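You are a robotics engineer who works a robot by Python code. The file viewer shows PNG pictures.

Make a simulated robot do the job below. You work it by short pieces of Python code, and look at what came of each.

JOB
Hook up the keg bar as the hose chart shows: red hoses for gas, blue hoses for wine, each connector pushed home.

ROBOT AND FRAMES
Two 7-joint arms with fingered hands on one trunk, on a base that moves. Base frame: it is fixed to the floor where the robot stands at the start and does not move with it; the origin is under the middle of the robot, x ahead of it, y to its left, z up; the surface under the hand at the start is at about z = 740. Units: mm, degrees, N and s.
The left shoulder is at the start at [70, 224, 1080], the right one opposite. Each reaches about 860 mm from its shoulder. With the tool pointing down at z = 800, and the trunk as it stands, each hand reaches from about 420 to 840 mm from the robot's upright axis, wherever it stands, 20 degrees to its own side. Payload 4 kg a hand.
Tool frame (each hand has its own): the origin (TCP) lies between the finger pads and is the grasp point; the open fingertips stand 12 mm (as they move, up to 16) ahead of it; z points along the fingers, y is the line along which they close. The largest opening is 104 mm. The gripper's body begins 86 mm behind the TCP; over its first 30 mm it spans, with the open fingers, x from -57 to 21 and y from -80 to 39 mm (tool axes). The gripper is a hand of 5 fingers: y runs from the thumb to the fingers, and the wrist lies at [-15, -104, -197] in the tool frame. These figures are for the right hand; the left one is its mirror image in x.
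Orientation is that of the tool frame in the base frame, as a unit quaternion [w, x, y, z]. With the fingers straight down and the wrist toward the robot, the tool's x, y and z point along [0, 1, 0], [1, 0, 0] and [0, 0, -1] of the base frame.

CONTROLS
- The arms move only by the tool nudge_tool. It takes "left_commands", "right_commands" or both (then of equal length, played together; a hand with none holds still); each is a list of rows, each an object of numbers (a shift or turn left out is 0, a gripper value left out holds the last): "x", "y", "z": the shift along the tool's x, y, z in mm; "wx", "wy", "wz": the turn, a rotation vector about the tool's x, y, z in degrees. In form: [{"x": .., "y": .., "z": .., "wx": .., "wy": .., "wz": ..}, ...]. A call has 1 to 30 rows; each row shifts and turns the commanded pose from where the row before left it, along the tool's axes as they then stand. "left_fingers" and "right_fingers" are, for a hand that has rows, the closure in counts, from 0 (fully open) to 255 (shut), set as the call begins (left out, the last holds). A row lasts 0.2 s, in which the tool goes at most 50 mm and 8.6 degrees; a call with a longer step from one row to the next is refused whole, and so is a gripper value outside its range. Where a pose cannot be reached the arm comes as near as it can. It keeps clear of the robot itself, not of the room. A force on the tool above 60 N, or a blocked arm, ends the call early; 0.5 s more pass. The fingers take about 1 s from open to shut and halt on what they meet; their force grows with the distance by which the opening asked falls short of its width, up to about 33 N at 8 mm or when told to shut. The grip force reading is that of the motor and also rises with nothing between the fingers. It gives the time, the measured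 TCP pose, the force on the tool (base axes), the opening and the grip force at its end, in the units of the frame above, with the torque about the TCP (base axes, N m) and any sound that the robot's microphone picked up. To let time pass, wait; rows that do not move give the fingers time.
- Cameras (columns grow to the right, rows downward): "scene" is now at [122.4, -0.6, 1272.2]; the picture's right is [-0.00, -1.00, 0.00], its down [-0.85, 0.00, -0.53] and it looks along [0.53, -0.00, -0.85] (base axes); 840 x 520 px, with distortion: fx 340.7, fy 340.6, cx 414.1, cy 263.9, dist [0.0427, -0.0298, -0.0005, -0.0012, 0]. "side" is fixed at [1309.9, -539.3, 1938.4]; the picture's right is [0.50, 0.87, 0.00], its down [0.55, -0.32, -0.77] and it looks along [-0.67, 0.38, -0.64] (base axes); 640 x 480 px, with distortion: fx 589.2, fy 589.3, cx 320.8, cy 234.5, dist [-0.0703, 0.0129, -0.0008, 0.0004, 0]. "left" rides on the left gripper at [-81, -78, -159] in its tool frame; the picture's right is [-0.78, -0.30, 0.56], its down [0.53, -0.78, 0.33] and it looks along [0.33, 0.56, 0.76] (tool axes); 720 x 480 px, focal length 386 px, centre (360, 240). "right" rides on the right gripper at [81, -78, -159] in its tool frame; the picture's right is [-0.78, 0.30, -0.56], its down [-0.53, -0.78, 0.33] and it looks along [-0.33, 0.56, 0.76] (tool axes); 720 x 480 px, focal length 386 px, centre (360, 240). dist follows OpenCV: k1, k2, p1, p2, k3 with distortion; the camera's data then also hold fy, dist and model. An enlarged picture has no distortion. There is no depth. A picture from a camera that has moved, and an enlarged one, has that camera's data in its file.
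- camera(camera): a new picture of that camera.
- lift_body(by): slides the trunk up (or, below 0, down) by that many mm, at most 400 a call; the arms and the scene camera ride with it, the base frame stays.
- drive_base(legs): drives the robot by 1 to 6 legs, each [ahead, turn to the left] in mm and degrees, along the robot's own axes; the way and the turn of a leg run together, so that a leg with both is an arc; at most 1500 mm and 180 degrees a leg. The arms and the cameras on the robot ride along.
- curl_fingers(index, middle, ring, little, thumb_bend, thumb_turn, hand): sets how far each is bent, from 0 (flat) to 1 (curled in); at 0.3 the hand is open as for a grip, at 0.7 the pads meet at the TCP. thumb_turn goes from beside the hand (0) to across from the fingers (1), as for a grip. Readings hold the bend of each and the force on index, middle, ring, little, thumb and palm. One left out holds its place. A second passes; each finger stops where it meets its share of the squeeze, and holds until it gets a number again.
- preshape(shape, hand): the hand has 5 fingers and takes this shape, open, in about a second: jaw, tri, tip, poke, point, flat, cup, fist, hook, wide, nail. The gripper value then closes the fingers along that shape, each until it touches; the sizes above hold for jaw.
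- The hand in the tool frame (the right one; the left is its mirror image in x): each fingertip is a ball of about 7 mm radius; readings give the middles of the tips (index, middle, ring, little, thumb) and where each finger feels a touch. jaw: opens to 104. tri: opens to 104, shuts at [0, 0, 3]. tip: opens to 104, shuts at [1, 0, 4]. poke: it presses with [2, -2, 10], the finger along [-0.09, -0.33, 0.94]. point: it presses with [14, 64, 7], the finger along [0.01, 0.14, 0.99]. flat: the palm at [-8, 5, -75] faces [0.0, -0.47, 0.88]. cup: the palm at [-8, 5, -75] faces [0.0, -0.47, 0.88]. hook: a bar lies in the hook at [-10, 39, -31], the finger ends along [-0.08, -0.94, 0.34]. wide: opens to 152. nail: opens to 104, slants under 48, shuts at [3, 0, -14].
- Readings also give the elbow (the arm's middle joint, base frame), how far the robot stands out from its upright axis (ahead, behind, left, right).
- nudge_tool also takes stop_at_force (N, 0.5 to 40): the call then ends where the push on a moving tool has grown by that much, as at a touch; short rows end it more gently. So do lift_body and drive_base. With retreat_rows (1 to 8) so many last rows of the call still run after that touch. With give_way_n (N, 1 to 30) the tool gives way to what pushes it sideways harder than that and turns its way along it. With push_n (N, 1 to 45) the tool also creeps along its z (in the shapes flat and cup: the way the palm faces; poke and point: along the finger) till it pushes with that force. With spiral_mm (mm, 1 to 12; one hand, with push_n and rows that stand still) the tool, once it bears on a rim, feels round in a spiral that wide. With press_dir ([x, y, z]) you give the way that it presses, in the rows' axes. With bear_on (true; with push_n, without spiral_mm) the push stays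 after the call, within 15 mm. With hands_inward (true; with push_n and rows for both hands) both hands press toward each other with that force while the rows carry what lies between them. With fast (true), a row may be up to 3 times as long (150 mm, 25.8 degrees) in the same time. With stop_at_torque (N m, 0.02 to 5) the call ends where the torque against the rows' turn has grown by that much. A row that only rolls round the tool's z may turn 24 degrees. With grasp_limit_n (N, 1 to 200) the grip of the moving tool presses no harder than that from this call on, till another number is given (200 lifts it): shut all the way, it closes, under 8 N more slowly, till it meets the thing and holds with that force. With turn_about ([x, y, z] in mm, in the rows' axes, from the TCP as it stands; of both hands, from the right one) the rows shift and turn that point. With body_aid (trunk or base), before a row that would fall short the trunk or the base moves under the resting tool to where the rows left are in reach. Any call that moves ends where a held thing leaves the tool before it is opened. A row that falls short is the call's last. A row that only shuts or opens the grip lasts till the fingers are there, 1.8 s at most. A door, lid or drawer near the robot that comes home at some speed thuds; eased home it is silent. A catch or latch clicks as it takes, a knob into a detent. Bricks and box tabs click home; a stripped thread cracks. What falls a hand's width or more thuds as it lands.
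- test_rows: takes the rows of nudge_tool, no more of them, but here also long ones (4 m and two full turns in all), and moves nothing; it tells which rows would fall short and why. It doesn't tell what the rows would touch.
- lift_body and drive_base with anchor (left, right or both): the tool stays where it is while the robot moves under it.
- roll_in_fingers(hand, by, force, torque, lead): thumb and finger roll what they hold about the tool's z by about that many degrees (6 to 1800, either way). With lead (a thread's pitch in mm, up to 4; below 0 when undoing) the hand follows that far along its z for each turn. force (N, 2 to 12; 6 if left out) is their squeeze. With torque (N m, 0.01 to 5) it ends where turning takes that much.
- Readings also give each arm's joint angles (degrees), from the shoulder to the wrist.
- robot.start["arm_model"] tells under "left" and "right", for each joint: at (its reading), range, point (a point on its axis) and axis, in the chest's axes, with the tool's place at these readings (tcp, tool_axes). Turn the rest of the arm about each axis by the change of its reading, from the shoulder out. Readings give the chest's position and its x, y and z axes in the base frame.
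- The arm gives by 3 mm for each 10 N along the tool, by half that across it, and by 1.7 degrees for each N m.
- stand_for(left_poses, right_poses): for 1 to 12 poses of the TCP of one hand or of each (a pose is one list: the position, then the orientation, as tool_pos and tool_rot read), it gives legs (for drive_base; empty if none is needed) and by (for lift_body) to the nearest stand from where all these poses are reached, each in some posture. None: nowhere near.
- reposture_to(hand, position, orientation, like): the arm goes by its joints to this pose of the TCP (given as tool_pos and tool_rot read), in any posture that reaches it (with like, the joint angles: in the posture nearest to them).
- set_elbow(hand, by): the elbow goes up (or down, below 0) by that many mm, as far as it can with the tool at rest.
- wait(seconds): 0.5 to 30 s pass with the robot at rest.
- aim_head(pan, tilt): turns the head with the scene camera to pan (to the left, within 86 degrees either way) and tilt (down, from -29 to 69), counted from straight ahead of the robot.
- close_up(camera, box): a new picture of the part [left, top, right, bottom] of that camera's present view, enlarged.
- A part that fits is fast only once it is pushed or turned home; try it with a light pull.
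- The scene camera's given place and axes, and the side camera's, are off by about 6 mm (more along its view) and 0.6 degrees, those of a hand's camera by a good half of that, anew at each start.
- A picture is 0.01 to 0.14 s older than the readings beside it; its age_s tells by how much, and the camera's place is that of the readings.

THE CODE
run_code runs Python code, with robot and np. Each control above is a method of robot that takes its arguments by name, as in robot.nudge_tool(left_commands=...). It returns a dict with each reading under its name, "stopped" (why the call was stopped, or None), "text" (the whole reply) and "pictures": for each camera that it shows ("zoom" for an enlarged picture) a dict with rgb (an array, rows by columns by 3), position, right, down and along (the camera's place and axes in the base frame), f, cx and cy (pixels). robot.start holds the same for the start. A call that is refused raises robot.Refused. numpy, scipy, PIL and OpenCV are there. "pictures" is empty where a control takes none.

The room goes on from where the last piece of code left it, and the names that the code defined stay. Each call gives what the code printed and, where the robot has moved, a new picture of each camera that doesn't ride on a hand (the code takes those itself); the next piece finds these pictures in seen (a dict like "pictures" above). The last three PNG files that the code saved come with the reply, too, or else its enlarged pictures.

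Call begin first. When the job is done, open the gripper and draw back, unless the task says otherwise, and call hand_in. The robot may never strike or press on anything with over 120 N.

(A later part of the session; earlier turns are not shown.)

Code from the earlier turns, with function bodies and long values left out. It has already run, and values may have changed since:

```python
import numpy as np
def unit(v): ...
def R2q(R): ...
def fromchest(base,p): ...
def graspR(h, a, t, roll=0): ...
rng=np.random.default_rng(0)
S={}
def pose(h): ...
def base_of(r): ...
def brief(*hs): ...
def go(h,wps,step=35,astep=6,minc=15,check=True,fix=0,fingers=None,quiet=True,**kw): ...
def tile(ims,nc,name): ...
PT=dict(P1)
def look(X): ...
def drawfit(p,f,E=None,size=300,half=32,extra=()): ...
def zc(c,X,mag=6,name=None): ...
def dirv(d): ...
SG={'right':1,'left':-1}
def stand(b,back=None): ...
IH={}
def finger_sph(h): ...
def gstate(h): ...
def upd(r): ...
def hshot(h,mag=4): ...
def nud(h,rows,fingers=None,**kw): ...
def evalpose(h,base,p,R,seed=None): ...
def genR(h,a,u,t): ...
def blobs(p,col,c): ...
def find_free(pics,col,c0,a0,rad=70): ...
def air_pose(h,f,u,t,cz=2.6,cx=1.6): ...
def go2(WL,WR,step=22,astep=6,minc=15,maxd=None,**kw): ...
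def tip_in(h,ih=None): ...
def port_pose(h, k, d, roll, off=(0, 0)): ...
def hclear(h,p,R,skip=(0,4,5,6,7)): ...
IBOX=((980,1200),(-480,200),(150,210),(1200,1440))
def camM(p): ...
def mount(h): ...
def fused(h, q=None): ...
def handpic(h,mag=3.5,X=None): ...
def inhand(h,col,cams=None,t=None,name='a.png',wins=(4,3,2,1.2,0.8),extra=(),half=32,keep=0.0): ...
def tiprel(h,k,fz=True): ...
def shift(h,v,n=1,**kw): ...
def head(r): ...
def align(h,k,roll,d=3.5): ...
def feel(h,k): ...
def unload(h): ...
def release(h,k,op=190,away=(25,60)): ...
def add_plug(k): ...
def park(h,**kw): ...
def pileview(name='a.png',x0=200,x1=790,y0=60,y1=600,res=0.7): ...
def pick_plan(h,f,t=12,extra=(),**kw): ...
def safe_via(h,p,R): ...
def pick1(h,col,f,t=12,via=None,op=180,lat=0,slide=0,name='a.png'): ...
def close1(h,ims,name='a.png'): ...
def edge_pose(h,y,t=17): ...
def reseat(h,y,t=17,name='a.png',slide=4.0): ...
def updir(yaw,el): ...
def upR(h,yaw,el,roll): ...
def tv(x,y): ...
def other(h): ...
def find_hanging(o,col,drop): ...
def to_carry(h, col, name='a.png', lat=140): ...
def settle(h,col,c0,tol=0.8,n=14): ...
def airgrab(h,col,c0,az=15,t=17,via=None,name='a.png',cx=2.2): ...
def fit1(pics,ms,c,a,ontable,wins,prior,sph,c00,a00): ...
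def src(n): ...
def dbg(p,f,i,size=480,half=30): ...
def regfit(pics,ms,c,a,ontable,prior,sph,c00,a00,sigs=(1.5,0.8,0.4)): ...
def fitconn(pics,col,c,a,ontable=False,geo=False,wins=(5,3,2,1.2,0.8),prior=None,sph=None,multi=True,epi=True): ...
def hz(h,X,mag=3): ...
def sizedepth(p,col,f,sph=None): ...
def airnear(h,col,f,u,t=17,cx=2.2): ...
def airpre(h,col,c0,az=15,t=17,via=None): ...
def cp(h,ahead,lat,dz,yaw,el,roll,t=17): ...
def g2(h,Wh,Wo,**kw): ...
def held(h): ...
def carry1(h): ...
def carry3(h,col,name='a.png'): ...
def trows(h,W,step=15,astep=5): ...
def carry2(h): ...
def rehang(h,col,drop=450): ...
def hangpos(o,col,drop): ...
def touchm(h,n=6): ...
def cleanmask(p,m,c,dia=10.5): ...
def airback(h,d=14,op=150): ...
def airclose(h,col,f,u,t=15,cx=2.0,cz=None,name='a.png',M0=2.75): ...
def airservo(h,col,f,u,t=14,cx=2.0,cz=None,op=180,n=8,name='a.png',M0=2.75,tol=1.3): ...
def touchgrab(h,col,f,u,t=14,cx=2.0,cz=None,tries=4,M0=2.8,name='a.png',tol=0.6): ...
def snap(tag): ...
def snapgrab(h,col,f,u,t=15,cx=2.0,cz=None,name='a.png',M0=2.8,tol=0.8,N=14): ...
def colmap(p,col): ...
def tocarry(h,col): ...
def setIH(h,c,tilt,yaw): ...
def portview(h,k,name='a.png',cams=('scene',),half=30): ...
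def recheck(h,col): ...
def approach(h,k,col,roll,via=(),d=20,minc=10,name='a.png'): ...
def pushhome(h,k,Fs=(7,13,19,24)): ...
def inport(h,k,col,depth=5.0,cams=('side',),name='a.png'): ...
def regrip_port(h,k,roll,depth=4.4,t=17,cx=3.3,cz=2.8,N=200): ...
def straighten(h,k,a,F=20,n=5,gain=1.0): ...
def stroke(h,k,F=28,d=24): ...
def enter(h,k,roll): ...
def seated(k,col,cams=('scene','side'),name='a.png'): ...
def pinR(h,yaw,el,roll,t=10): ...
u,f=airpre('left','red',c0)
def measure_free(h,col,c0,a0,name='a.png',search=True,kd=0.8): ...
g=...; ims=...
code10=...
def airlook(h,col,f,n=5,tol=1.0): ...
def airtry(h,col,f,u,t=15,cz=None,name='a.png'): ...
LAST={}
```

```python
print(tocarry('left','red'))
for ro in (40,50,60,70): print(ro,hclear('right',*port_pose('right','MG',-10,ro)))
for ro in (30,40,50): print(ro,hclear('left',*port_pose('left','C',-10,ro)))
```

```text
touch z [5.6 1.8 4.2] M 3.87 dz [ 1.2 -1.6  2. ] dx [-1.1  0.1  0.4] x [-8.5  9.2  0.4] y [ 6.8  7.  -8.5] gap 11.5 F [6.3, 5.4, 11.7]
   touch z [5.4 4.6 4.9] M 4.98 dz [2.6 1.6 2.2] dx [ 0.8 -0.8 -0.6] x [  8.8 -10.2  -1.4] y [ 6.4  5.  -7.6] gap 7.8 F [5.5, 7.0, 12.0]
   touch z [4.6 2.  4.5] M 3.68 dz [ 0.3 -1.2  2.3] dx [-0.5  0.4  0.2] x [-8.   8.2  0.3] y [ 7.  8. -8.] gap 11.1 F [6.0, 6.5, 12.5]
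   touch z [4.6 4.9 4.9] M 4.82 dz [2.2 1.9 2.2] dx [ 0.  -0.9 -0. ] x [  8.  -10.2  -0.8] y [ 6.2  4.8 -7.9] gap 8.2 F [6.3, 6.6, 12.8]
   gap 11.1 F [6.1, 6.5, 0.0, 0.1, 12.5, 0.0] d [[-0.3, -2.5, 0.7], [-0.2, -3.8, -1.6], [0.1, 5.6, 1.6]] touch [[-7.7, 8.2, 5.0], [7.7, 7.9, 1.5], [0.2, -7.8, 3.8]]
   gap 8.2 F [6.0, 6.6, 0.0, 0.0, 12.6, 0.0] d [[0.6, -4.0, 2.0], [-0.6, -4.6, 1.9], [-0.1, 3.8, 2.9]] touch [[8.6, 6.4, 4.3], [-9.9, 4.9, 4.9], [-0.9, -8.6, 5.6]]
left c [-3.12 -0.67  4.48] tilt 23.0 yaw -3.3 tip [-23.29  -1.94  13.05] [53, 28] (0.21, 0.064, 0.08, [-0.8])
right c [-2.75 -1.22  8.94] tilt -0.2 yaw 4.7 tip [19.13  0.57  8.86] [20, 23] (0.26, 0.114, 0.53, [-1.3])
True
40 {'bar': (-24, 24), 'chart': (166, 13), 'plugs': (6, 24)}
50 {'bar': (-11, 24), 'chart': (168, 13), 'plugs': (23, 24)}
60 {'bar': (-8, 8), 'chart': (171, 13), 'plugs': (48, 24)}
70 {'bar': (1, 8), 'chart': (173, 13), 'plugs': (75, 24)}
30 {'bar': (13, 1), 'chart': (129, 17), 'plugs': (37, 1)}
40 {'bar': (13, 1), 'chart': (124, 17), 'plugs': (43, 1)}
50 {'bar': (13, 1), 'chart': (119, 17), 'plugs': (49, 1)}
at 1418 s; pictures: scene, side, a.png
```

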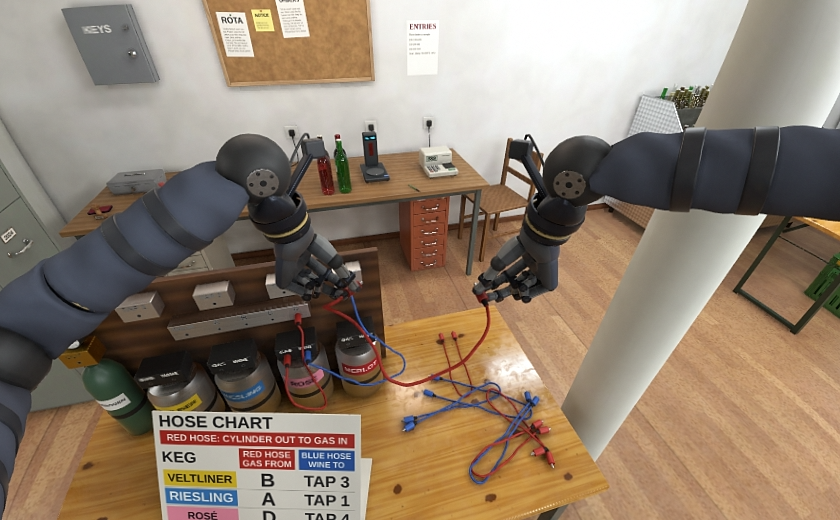

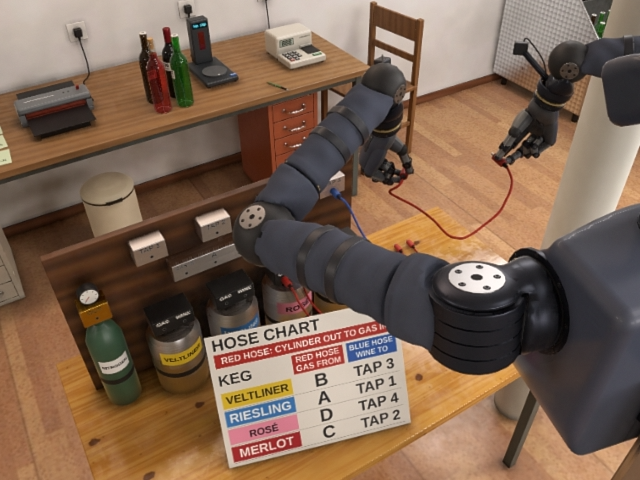

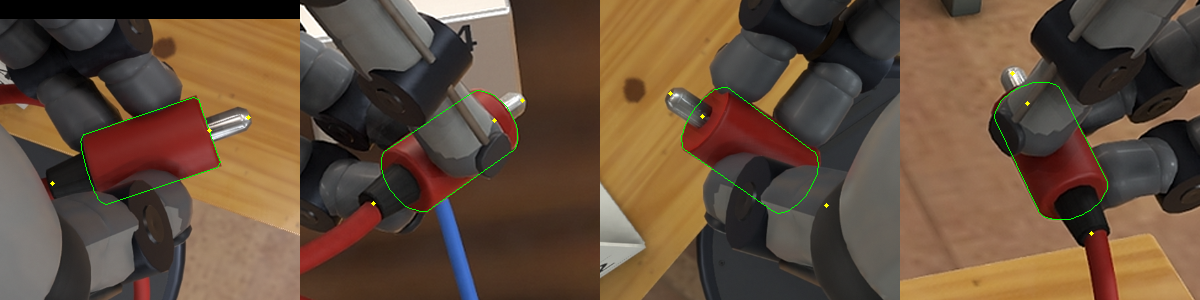

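```python
code10+=r'''
def tohang(h,col,X=(612,172),drop=None):
    o=other(h); b=base_of(S); hd=b[2]; top=1470 if col=='red' else 1560; drop=drop or (445 if col=='red' else 545)
    u=dirv(hd-SG[h]*15); Rtd=genR(h,[0,0,-1],u,12); Ro=graspR(o,updir(hd+SG[o]*90,42),20,SG[o]*10)
    po=np.array([X[0],X[1],top])+dirv(hd+SG[o]*90)*18
    for Wh,Wo in (([cp(h,560,110,-230,70,0,0),(fromchest(b,[500,-SG[h]*50,-270]),Rtd)],[cp(o,630,105,-225,35,0,35),cp(o,635,125,-200,35,10,35)]),
                  ([(fromchest(b,[530,-SG[h]*20,0])*[1,1,0]+[0,0,top-drop+50],Rtd),(np.array([X[0],X[1],top-drop+8]),Rtd)],[cp(o,600,80,top-b[3]-105,60,30,25),(po,Ro)])):
        r=g2(h,Wh,Wo,minc=25,step=15,astep=5); touchm(h,1); touchm(o,1); print(S[h+'_force'],S[o+'_force'])
        if r['stopped'] or not held(o) or np.linalg.norm(S[o+'_force'])>2.8: print('PROBLEM'); return None
    look(pose(h)[0]+[0,0,100]); return u
'''
open('/workdir/runs/start0/lib10.py','w').write(code10); exec(code10)
u=tohang('right','red'); brief('right'); brief('left'); z=zc('scene',pose('right')[0]+[0,0,60],mag=3,name='a.png')
```

```text
no touch
   touch z [5.  2.3 3.9] M 3.73 dz [ 0.7 -1.5  1.7] dx [-0.4  0.4  0.1] x [-7.8  8.3  0.2] y [ 6.1  7.3 -8.2] gap 11.0 F [6.4, 6.4, 12.3]
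[-0.4, 1.2, 0.5] [-0.4, -0.7, 0.0]
   no touch
   touch z [4.7 2.1 4.2] M 3.67 dz [ 0.2 -0.5  2. ] dx [ 1.8  0.3 -1.2] x [-7.6  8.  -1.1] y [ 6.   8.  -8.7] gap 11.1 F [5.8, 6.9, 12.5]
[0.6, -0.5, 1.3] [0.2, 0.1, -0.3]
t 1435.5 stopped None base [1126.2   31.4  166.6 1439.4]
  right [611.6, 173.3, 1030.4] [-0.157, 0.752, -0.192, -0.611] F [-0.1, -0.1, 0.0] gap 0.2 grip 15.9 q [60.0, 19.0, -124.0, 95.0, -40.0, -73.0, 41.0]
t 1435.5 stopped None base [1126.2   31.4  166.6 1439.4]
  left [618.3, 188.6, 1469.4] [0.455, -0.516, 0.681, 0.251] F [-0.2, -0.1, -0.3] gap 11.1 grip 14.0 q [77.0, 32.0, -50.0, 107.0, 77.0, -61.0, 89.0]
at 1436 s; pictures: scene, side, a.png
```

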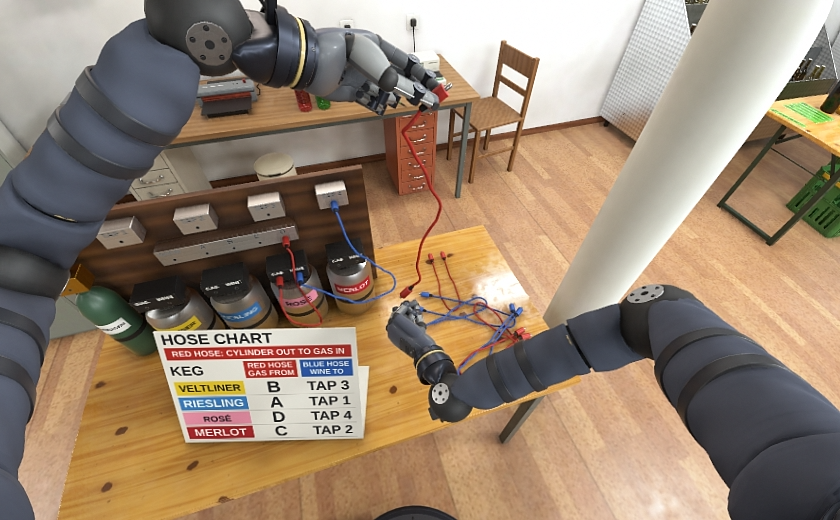

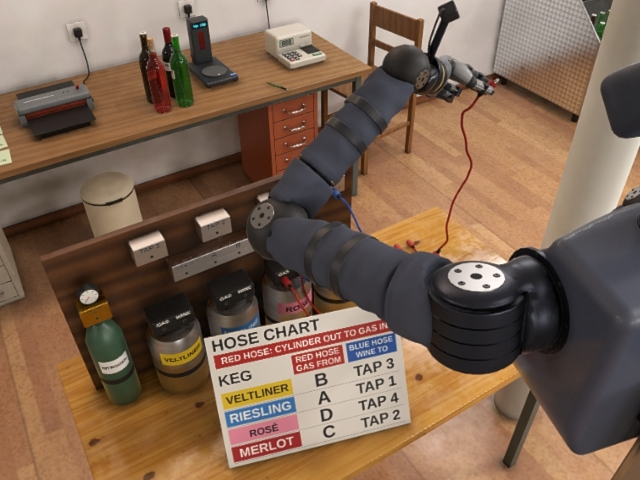

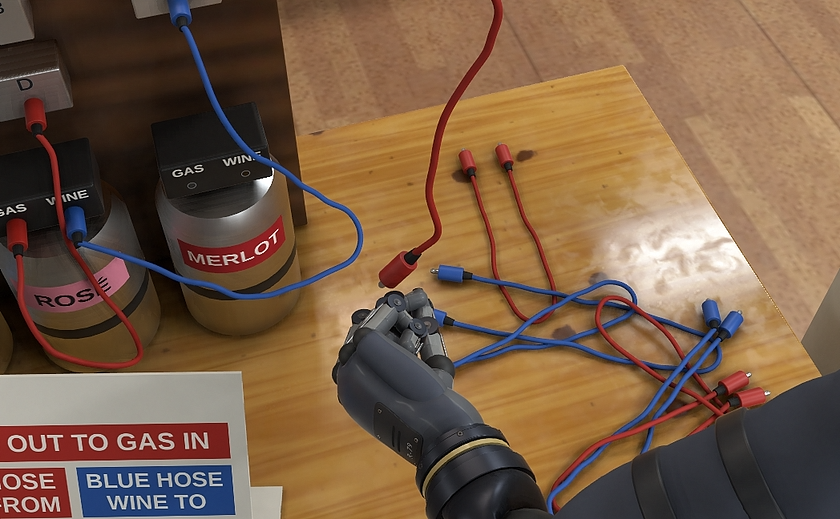

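```python
airback('right',55,op=150); upd(robot.wait(seconds=12)); c0=np.array([605,170,1022.]); look(c0); settle('right','red',c0)
f=measure_free('right','red',c0,[0,-0.3,-0.95]); touchm('left',1)
```

```text
settled after 2
free [ 566.83  174.21 1048.55] [-0.12 -0.59 -0.8 ] [68, 77] (0.27, 0.095, 0.39, [0.1]) dz 5.2
   touch z [4.6 1.9 4.1] M 3.53 dz [ 0.  -1.5  1. ] dx [ 0.4 -0.7  0.2] x [-7.2  6.7  0.5] y [ 7.1  7.1 -8.5] gap 11.0 F [6.2, 7.2, 12.7]
at 1458 s; pictures: scene, side, a.png
```

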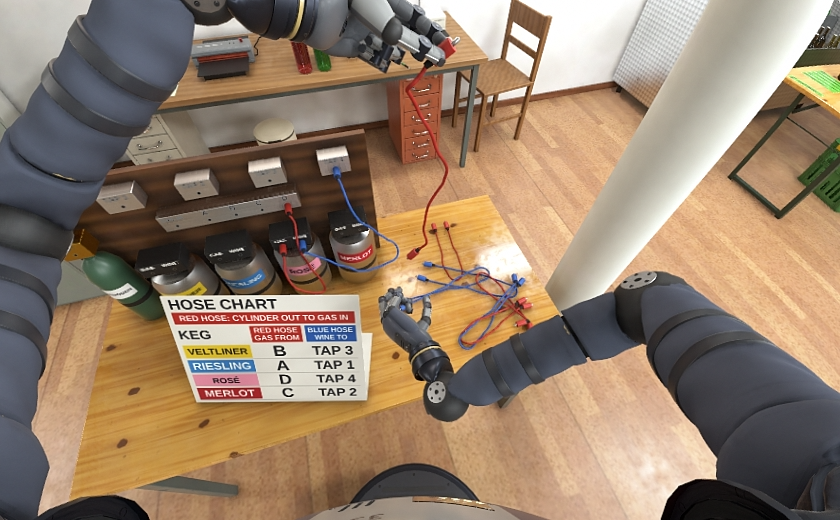

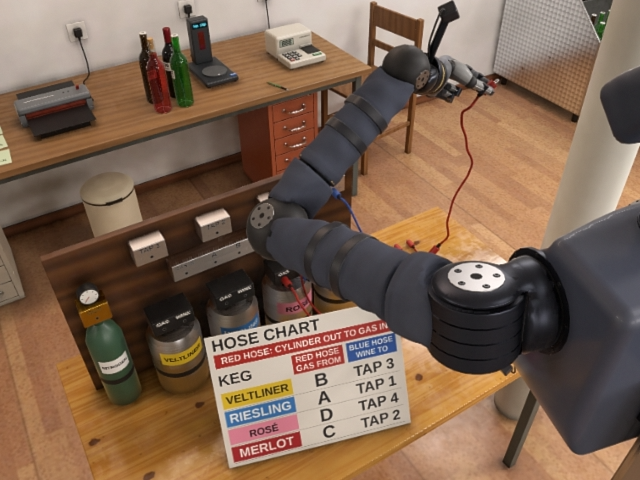

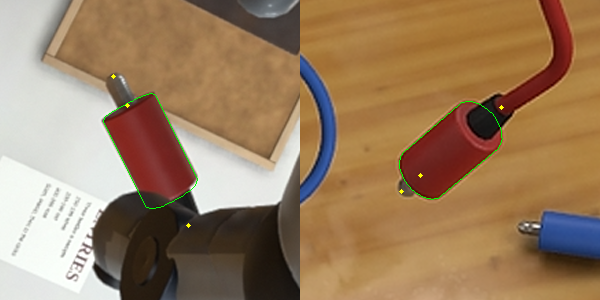

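```python
print(airtry('right','red',f,u,t=17,cz=2.2)); touchm('left',1); brief('right')
```

```text
free [ 565.31  175.13 1048.43] [-0.21 -0.58 -0.79] [69, 0] (0.19, 0.27, 1.52, [-0.8]) dz -0.0
free [ 564.86  175.28 1048.64] [-0.21 -0.58 -0.79] [68, 0] (0.17, 0.27, 0.1, [-0.8]) dz -0.0
free [ 566.4   174.96 1048.19] [-0.21 -0.58 -0.79] [68, 0] (0.2, 0.27, 1.65, [-0.8]) dz 0.0
free [ 564.61  175.32 1048.66] [-0.21 -0.58 -0.79] [65, 0] (0.19, 0.271, 1.09, [-0.8]) dz -0.0
free [ 565.03  175.2  1048.52] [-0.21 -0.58 -0.79] [67, 0] (0.19, 0.271, 1.5, [-0.8]) dz -0.0
False
   touch z [4.4 2.2 4.6] M 3.73 dz [ 1.4 -1.2  1.2] dx [0.3 0.  0.1] x [-7.6  8.7  0.8] y [ 5.7  7.3 -8. ] gap 10.5 F [6.8, 6.4, 12.9]
t 1480.5 stopped None base [1126.6   31.7  166.6 1438. ]
  right [577.4, 170.6, 1050.5] [0.134, 0.748, -0.355, -0.545] F [-0.7, 0.2, 0.0] gap 41.4 grip 0.1 q [58.0, 24.0, -118.0, 89.0, -61.0, -65.0, 87.0]
at 1481 s; pictures: scene, side, b.png
```

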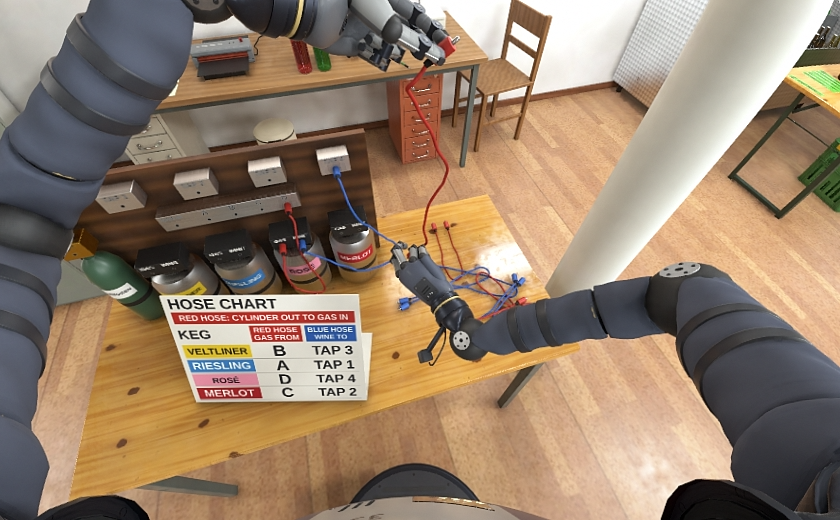

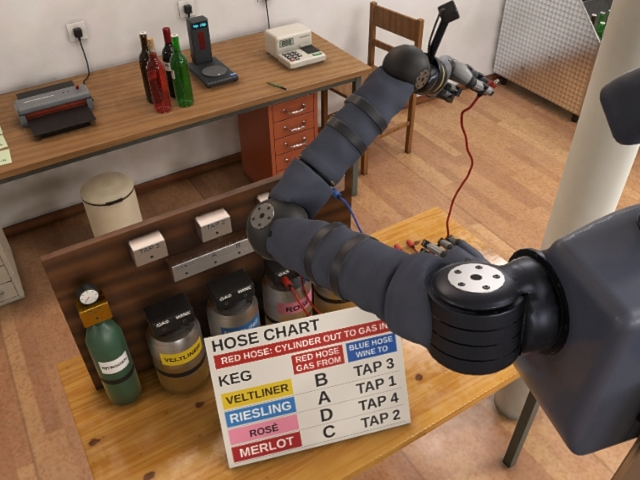

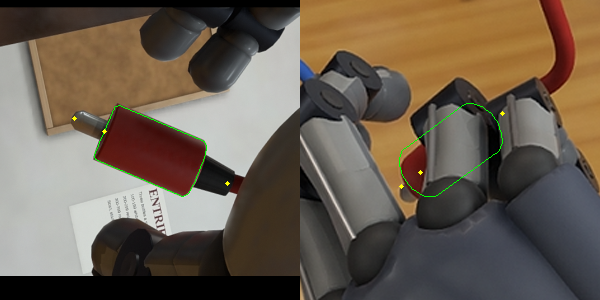

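```python
g=dict(c=np.array([565.7,174.9,1048.5]),a=unit([-0.165,-0.585,-0.795]))
print(snapgrab('right','red',g,u,t=17,cz=2.3,M0=3.2,tol=1.0)); touchm('left',1)
```

```text
touch z [4.  1.7 1.9] M 2.53 dz [-0.2 -2.6 -1.4] dx [2. 1. 0.] x [ 9.5 -8.2 -0.2] y [  5.7   3.8 -10.1] gap 8.4 F [6.9, 6.5, 13.2]
True
   touch z [4.7 1.9 3.9] M 3.50 dz [ 1.7 -1.5  1.6] dx [0.9 1.1 0.8] x [-7.   9.8  1.1] y [ 5.4  7.5 -7.4] gap 10.4 F [7.1, 5.8, 12.6]
at 1486 s; pictures: scene, side, a.png
```

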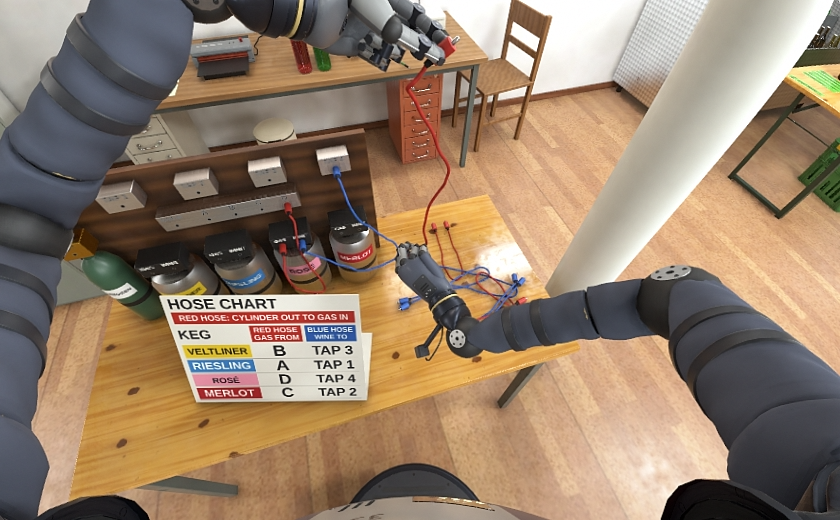

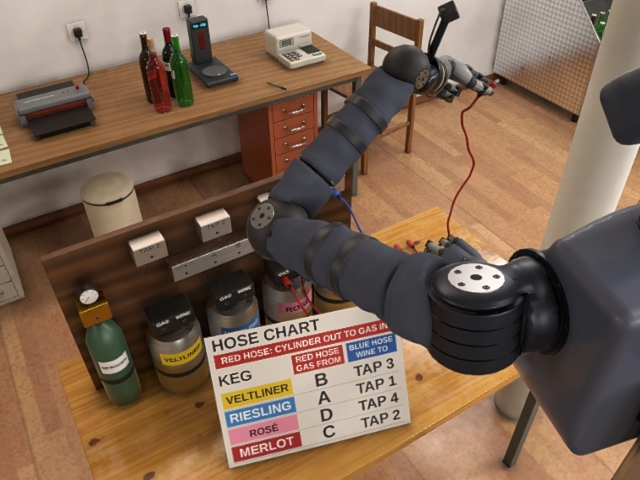

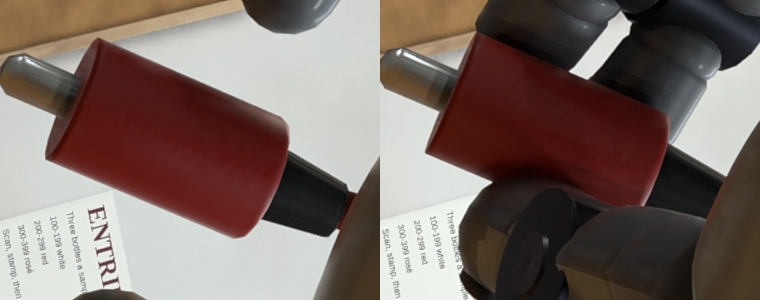

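```python
print(tocarry('right','red'))
for ro in (40,50,60): print(ro,hclear('right',*port_pose('right','MG',-10,ro)),hclear('left',*port_pose('left','C',-10,ro)))
code10+=r'''
def plan2(L,Rr,n=500,cap=22,start=None):
    # L,Rr: (port, roll); keeps the wrists' last joint positive
    tasks=[(h,*port_pose(h,k,d,ro)) for h,(k,ro) in (('left',L),('right',Rr)) if k for d in (-9,30)]
    lo=np.array([b[0] for b in IBOX],float); hi=np.array([b[1] for b in IBOX],float); lo[2],hi[2]=168,198
    def sc(b,best):
        s=cap
        for t in tasks:
            v,q=evalpose(t[0],b,t[1],t[2]); s=min(s,v if q[6]>0 and q[5]<0 else min(v,0)-5)
            if s<best: break
        return s
    ys=[PT[k][1] for k,_ in (L,Rr) if k]; b0=np.array(start or (1020,np.mean(ys),182,1400),float); b=b0.copy(); cost=lambda c:np.linalg.norm((c-b0)*[1,1,2,0.5])*0.008; best=sc(b,-99)
    for i in range(n):
        c=np.clip(b+rng.normal(0,1,4)*[25,40,6,30]*(1.5 if i<0.4*n else 0.5),lo,hi); s=sc(c,best)-cost(c)
        if s>best: best,b=s,c
    print('stand',b.round(0),[(round(e[0]),e[1].round(0).astype(int).tolist()) for e in [evalpose(t[0],b,t[1],t[2]) for t in tasks]]); return tuple(b)
'''
open('/workdir/runs/start0/lib10.py','w').write(code10); exec(code10)
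bb=plan2(('C',45),('MG',50))
```

```text
touch z [4.7 2.  4.4] M 3.72 dz [ 1.7 -1.6  1.2] dx [ 0.4 -0.1  0.2] x [-7.6  7.2 -0. ] y [ 6.4  7.3 -7.5] gap 10.9 F [6.9, 6.5, 12.7]
   touch z [2.7 2.  2. ] M 2.20 dz [-1.5 -2.3 -1.3] dx [ 0.   1.3 -0.2] x [ 7.6 -7.8 -0.4] y [ 5.8  4.3 -8.6] gap 8.3 F [6.8, 6.8, 13.3]
   touch z [5.6 2.  3.8] M 3.78 dz [ 2.1 -1.6  0.5] dx [ 0.3 -0.6  0.5] x [-8.2  7.2 -0.4] y [ 5.7  7.4 -8.2] gap 10.3 F [6.8, 6.0, 12.2]
   touch z [4.8 2.8 2.6] M 3.38 dz [-0.8 -2.  -0.9] dx [-0.6  0.7  0.8] x [ 9.8 -9.   1.1] y [ 4.9  3.9 -8.4] gap 5.8 F [7.2, 5.7, 12.7]
   gap 10.3 F [6.4, 6.7, 0.0, 0.0, 12.5, 0.0] d [[-0.1, -4.6, 1.7], [-1.5, -4.3, -0.3], [0.3, 6.0, 0.5]] touch [[-8.6, 5.9, 5.4], [6.7, 7.4, 2.7], [0.2, -7.8, 4.1]]
   gap 5.8 F [7.1, 5.6, 0.0, 0.1, 12.7, 0.0] d [[0.2, -4.3, -0.9], [1.3, -4.0, -2.0], [0.4, 5.8, -2.1]] touch [[10.5, 5.8, 4.8], [-8.8, 4.2, 2.7], [1.1, -9.9, 1.5]]
left c [-2.65  0.    6.46] tilt 24.8 yaw -3.3 tip [-22.55  -1.24  15.64] [34, 28] (0.24, 0.071, 0.16, [-1.0])
right c [ 2.37 -1.36  2.43] tilt 21.1 yaw -1.3 tip [22.84 -1.86 10.32] [41, 13] (0.29, 0.107, 0.09, [-2.7])
True
40 {'bar': (9, 8), 'chart': (127, 21), 'plugs': (24, 24)} {'bar': (14, 1), 'chart': (122, 17), 'plugs': (45, 1)}
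50 {'bar': (9, 8), 'chart': (129, 21), 'plugs': (43, 24)} {'bar': (14, 1), 'chart': (118, 17), 'plugs': (51, 1)}
60 {'bar': (10, 8), 'chart': (131, 21), 'plugs': (66, 24)} {'bar': (14, 1), 'chart': (115, 17), 'plugs': (56, 1)}
stand [1020.  -59.  182. 1400.] [(25, [52, 14, -50, 69, 38, -82, 146]), (24, [42, 13, -41, 81, 29, -89, 145]), (32, [36, 23, -45, 77, 39, -73, 140]), (31, [28, 23, -39, 87, 34, -77, 141])]
at 1505 s; pictures: scene, side, a.png
```

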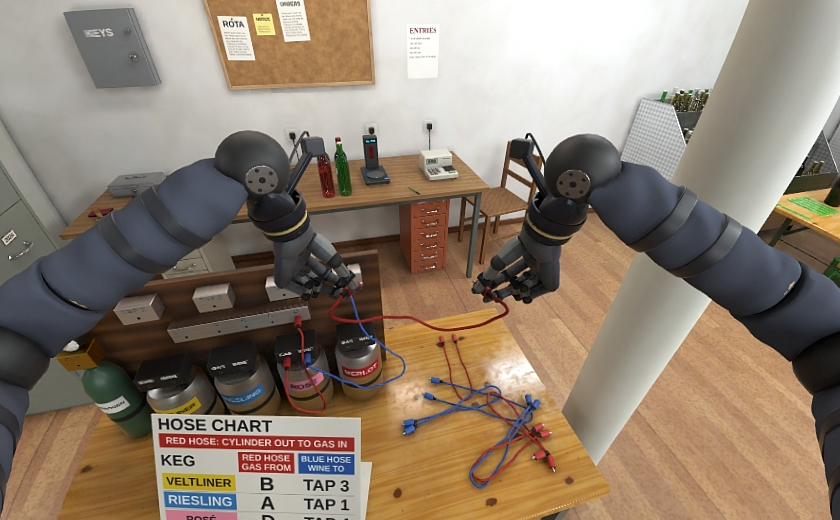

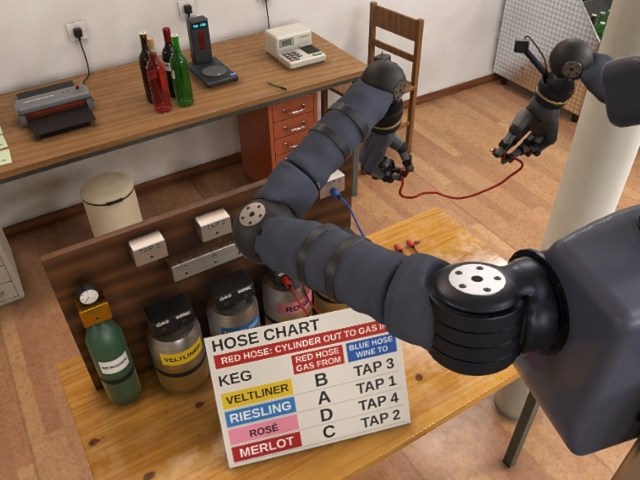

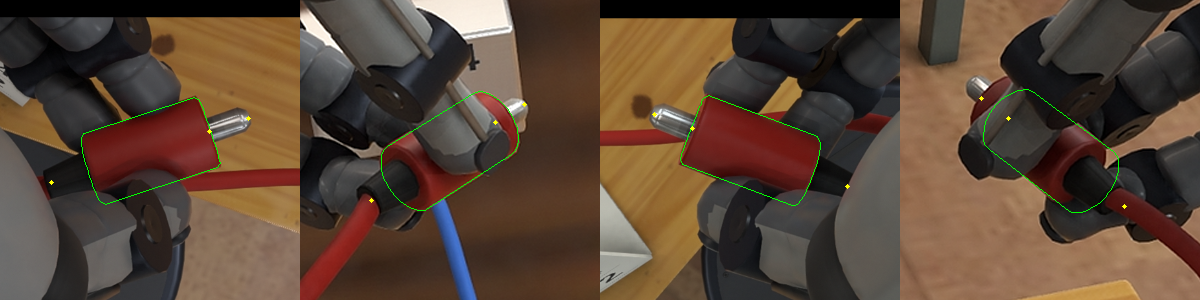

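```python
code10+=r'''
def inhand(h,col,cams=None,t=None,name='a.png',wins=(3,),extra=(),half=32,keep=0.0,M=None):
    q,p,R=handpic(h); sg=SG[h]; S[h+'_tool_pos']=p.tolist(); S[h+'_tool_rot']=R2q(R)
    c0,a0=IH[h]; c,a=p+R@c0,R@a0; cams=cams or ('scene',)
    pics=[q]+[zc(k,c,mag=6 if k in('scene','side') else 4) for k in cams if k!=h]
    ft=np.array(S[h+'_fingertips'],float); zm=3. if M is None else 1.5+(M-2.7)*2.7; mid=np.array([0,(ft[0,1]+ft[1,1])/4+ft[4,1]/2+0.6,zm])
    def prior(cc,aa):
        ci,ai=R.T@(cc-p),R.T@aa; d=ci-mid; return np.r_[(d-ai*(d@ai))*(0.15 if M is None else 0.45),(ci-c0)*keep,(ai-a0)*keep*15]
    f=fitconn(pics,col,c,a,wins=wins,sph=finger_sph(h),prior=prior); ci,ai=R.T@(f['c']-p),R.T@f['a']; IH[h]=(ci,ai)
    print(h,'c',ci,'tilt',round(np.degrees(np.arctan2(ai[2],sg*ai[0])),1),'yaw',round(np.degrees(np.arcsin(ai[1])),1),'tip',tip_in(h),f['n'],f['rms'])
    f['ims']=[drawfit(q,f,extra=extra,half=half) for q in pics]
    if name: tile(f['ims'],len(pics),name)
    f['pics']=pics; return f
def both_inhand(col,name='b.png'):
    b=base_of(S); look((pose('left')[0]+pose('right')[0])/2); ims=[]
    for h in ('left','right'): M=touchm(h,5); ims+=inhand(h,col,name=None,M=M)['ims']
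    tile(ims,4,name)
'''
open('/workdir/runs/start0/lib10.py','w').write(code10); exec(code10)
stand(bb); both_inhand('red'); b=base_of(S)
wr=(np.array([480,50,1180.]),graspR('right',dirv(b[2]+25),20,40))
r=go2([port_pose('left','C',65,45,off=(0,50))],[wr],step=15,minc=15)
approach('left','C','red',45); portview('left','C',cams=('side','scene'),half=42)
```

```text
drive clear [(188, False), (188, True)] end 170
base [1021.1, -63.2, -177.4]
   touch z [4.7 2.1 4.1] M 3.61 dz [ 1.  -0.9  0.5] dx [ 0.6 -0.  -0.1] x [-7.9  8.2 -0.2] y [ 7.3  7.1 -8.1] gap 10.3 F [6.1, 6.5, 12.0]
left c [-3.44 -0.41  5.61] tilt 24.8 yaw -3.4 tip [-23.32  -1.73  14.81] [34, 28] (0.26, 0.078, 0.36, [-1.0])
   touch z [2.8 1.7 2.1] M 2.20 dz [-1.2 -3.3 -0.5] dx [-0.   0.6  0.8] x [ 8.9 -7.6  0.9] y [  5.2   4.  -10.1] gap 6.2 F [8.2, 5.7, 13.7]
right c [ 3.14 -1.95  1.23] tilt 21.2 yaw -1.7 tip [23.6  -2.6   9.15] [50, 9] (0.31, 0.099, 0.37, [-0.9])
t 1521.8 stopped None base [1021.   -60.9 -177.2 1398.9]
  left [377.0, -146.2, 1036.6] [-0.365, 0.902, 0.121, -0.196] F [-0.3, 0.2, 0.0] gap 10.4 grip 14.2 q [60.0, 21.0, -70.0, 76.0, 50.0, -75.0, 159.0]
left c [-3.73 -0.69  5.42] tilt 25.6 yaw -3.4 tip [-23.48  -1.99  14.9 ] [40] (0.19, 0.046, 0.36, [])
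(array([18.4 ,  0.56, -0.64]), array([ 0.43, -0.19]))
at 1523 s; pictures: scene, side, b.png, a.png
```

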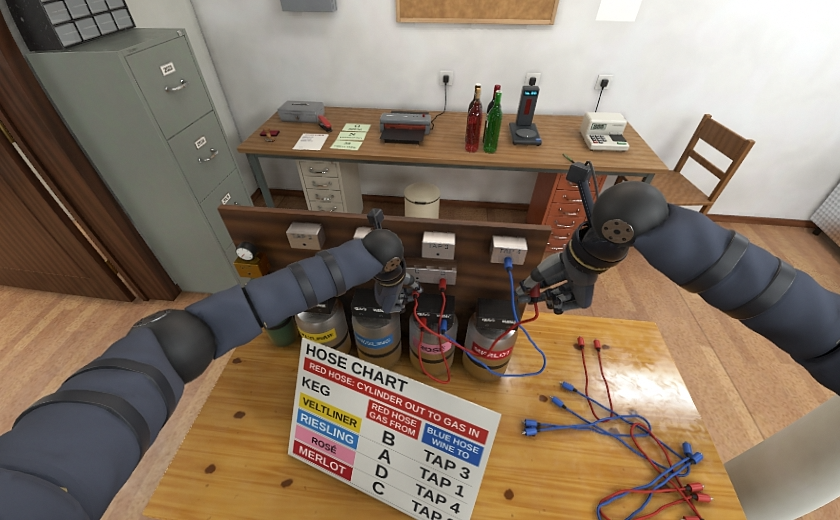

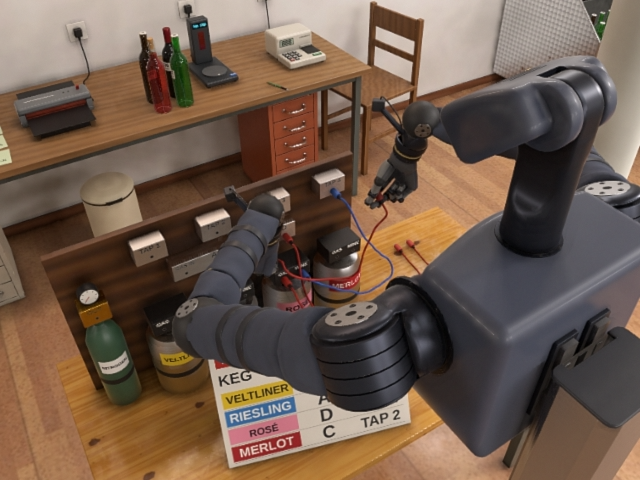

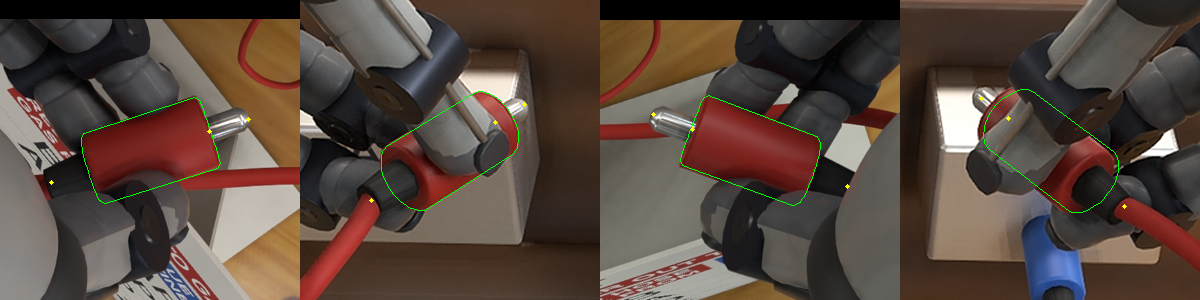

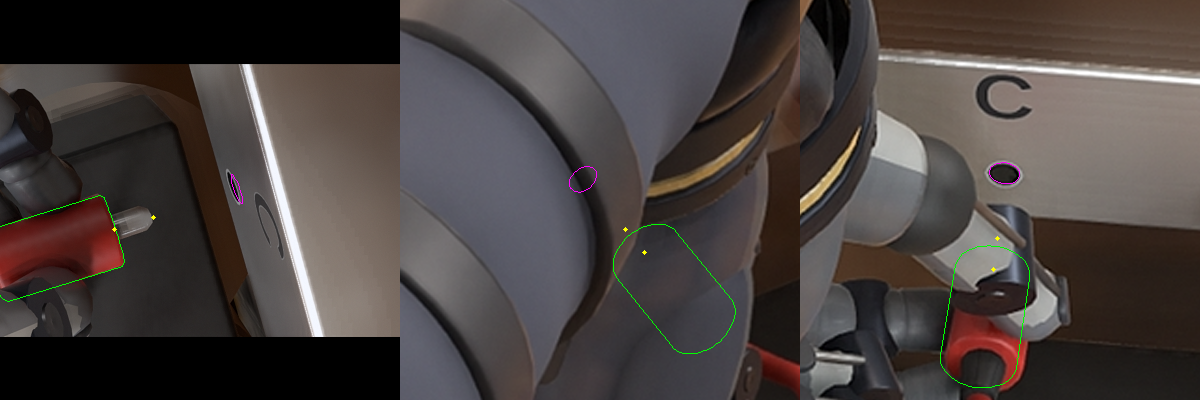

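```python
ok=enter('left','C',45); print(ok)
if ok: s=stroke('left','C',F=16,d=14); f=inport('left','C','red',depth=7,cams=('scene',),name='b.png')
```

```text
aligned [ 3.03  0.89 -0.87]
aligned [ 3.12 -1.43  1.08]
feel [-2.59 -2.    2.78] [-0.1  -0.07] [0.6, -1.2, 1.0] True
7 [] [5.4, -1.6, 2.4] [-4.61 -1.96  1.95]
   touch z [4.3 2.9 4.3] M 3.83 dz [ 1.6 -1.1  1.3] dx [ 2.1 -0.1  0.1] x [-5.9 10.2  2.1] y [ 4.8  6.7 -8.1] gap 9.1 F [9.9, 9.7, 20.0]
True
stroke snap False [17.8, -2.7, 1.3] [-12.22  -2.37   1.61] [[-9.0, 9.0, 3.5], [10.3, 11.7, 4.0], [2.0, -12.6, 3.0]] [12.0, 10.4, 0.1, 0.0, 20.4, 0.0]
tip [-9.1 -0.3  1.6] ang [-1. 10.] [22, 19] (0.46, 0.126, 0.26, [0.9]) in hand [0.7 0.8 8.5] [-0.94 -0.18  0.29]
at 1529 s; pictures: scene, side, a.png, b.png
```

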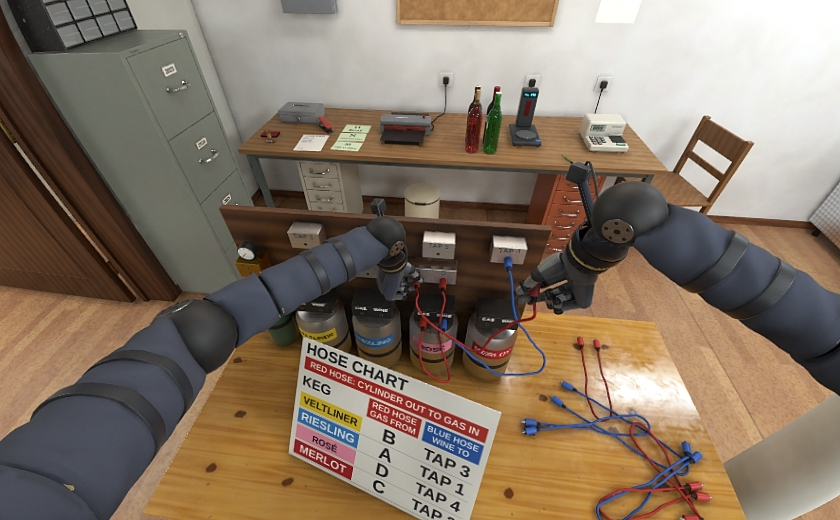

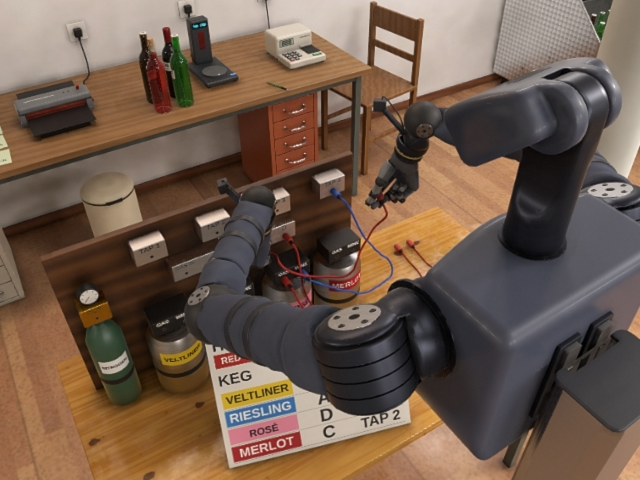

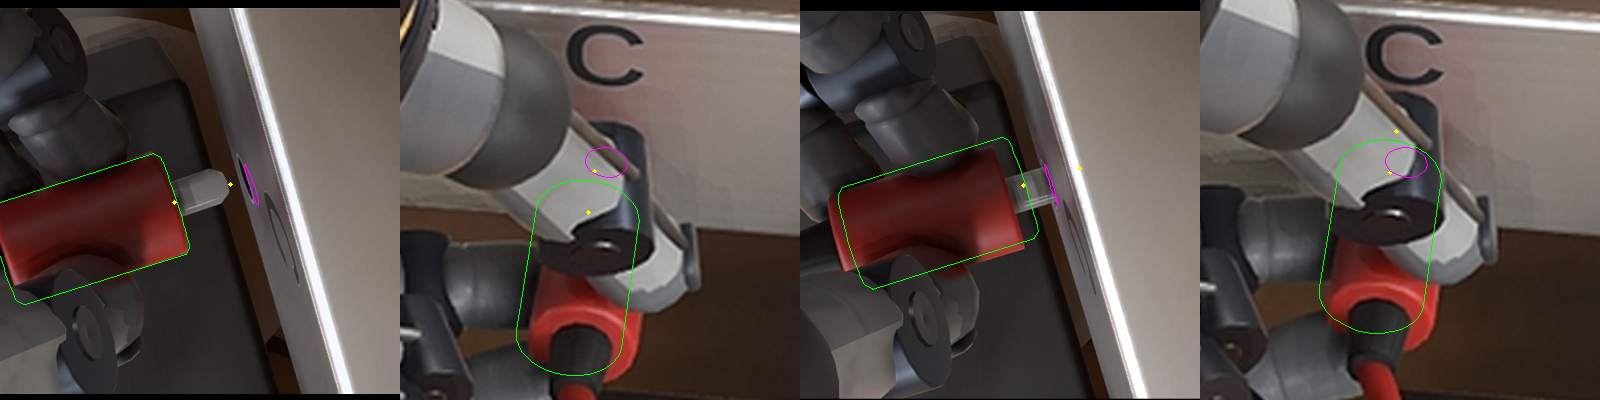

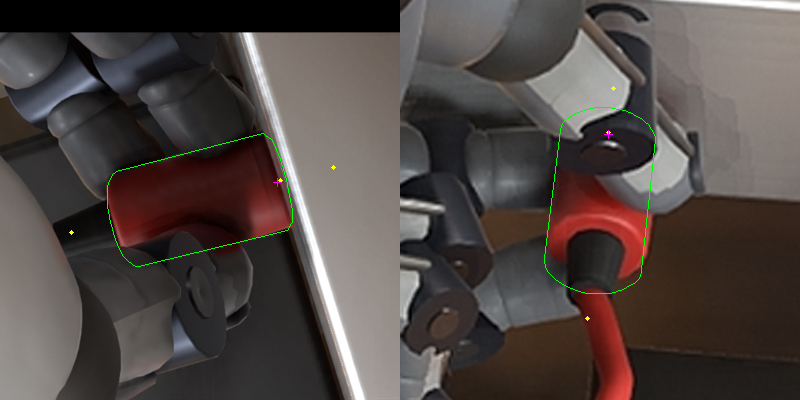

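```python
code10+=r'''
def leave(h,k,col,up=None,away=(25,55)):
    ok=release(h,k,away=away); print('released',ok)
    if not ok: return False
    p,R=pose(h); s=-SG[h]
    W=up or ([(p+[45,-s*-35*-1,90],R)] if PT[k][2]>1000 else [(p+[15,-s*25,110],R),(p+[40,-s*60,220],R)])
    r=go(h,W,step=12,minc=6,stop_at_force=5)
    if r['stopped']: return False
    go(h,[park(h)],minc=10); look(PT[k]); seated(k,col,name='c.png'); add_plug(k); return True
'''
code10=code10.replace("p+[45,-s*-35*-1,90]","p+[45,-s*35,90]")
open('/workdir/runs/start0/lib10.py','w').write(code10); exec(code10)
ok=leave('left','C','red'); touchm('right',3)
```

```text
pull [] [-3.2, 0.3, 1.3] [-9.78 -1.95  0.73]
out []
released True
C seated: out 12.3 right -0.1 up 0.2 [70, 58]
   no touch
at 1547 s; pictures: scene, side, c.png
```

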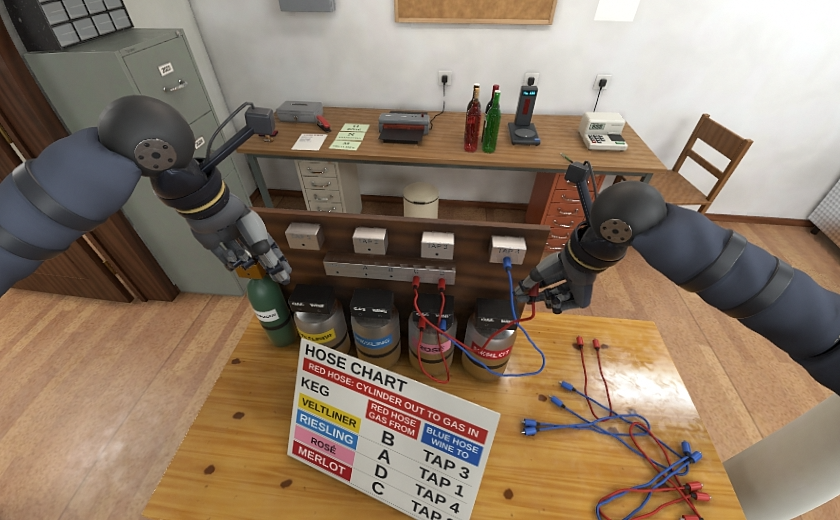

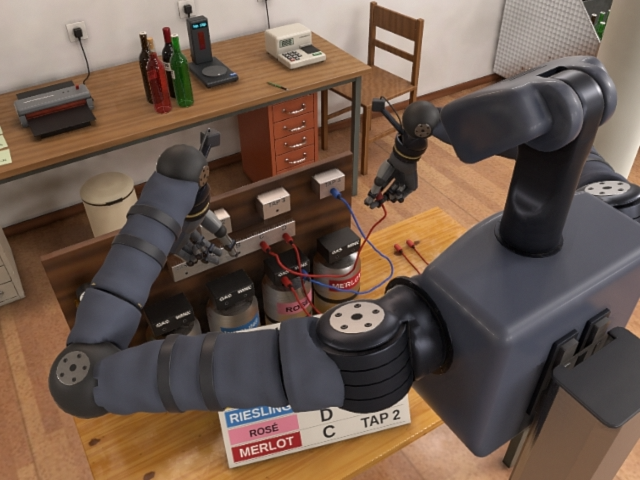

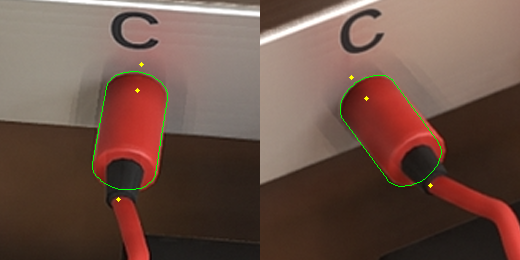

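```python
gstate('right'); print(S['right_fingertips'],S['right_force'],S.get('right_touch'))
p,R=pose('right'); look(p)
tile([np.asarray(hshot('right',2.5)['rgb'])[:480,:720],np.asarray(zc('scene',p,mag=6)['rgb'])[20:500,60:780]],2,'a.png'); z=zc('side',p,mag=6,name='b.png')
```

```text
gap 0.5 F [0.0, 0.5, 0.1, 0.0, 0.2, 0.0] d [None, [0.2, 13.3, -16.4], None] touch [None, [-9.8, 12.2, -16.1], None]
[[8.6, 4.3, 2.2], [-10.0, -1.1, 0.3], [-24.9, -4.0, -65.9], [-37.2, -5.0, -69.5], [0.9, -2.9, 1.0]] [0.1, 0.2, -0.6] [None, [-9.8, 12.2, -16.1], None, None, None]
at 1548 s; pictures: scene, side, a.png, b.png
```

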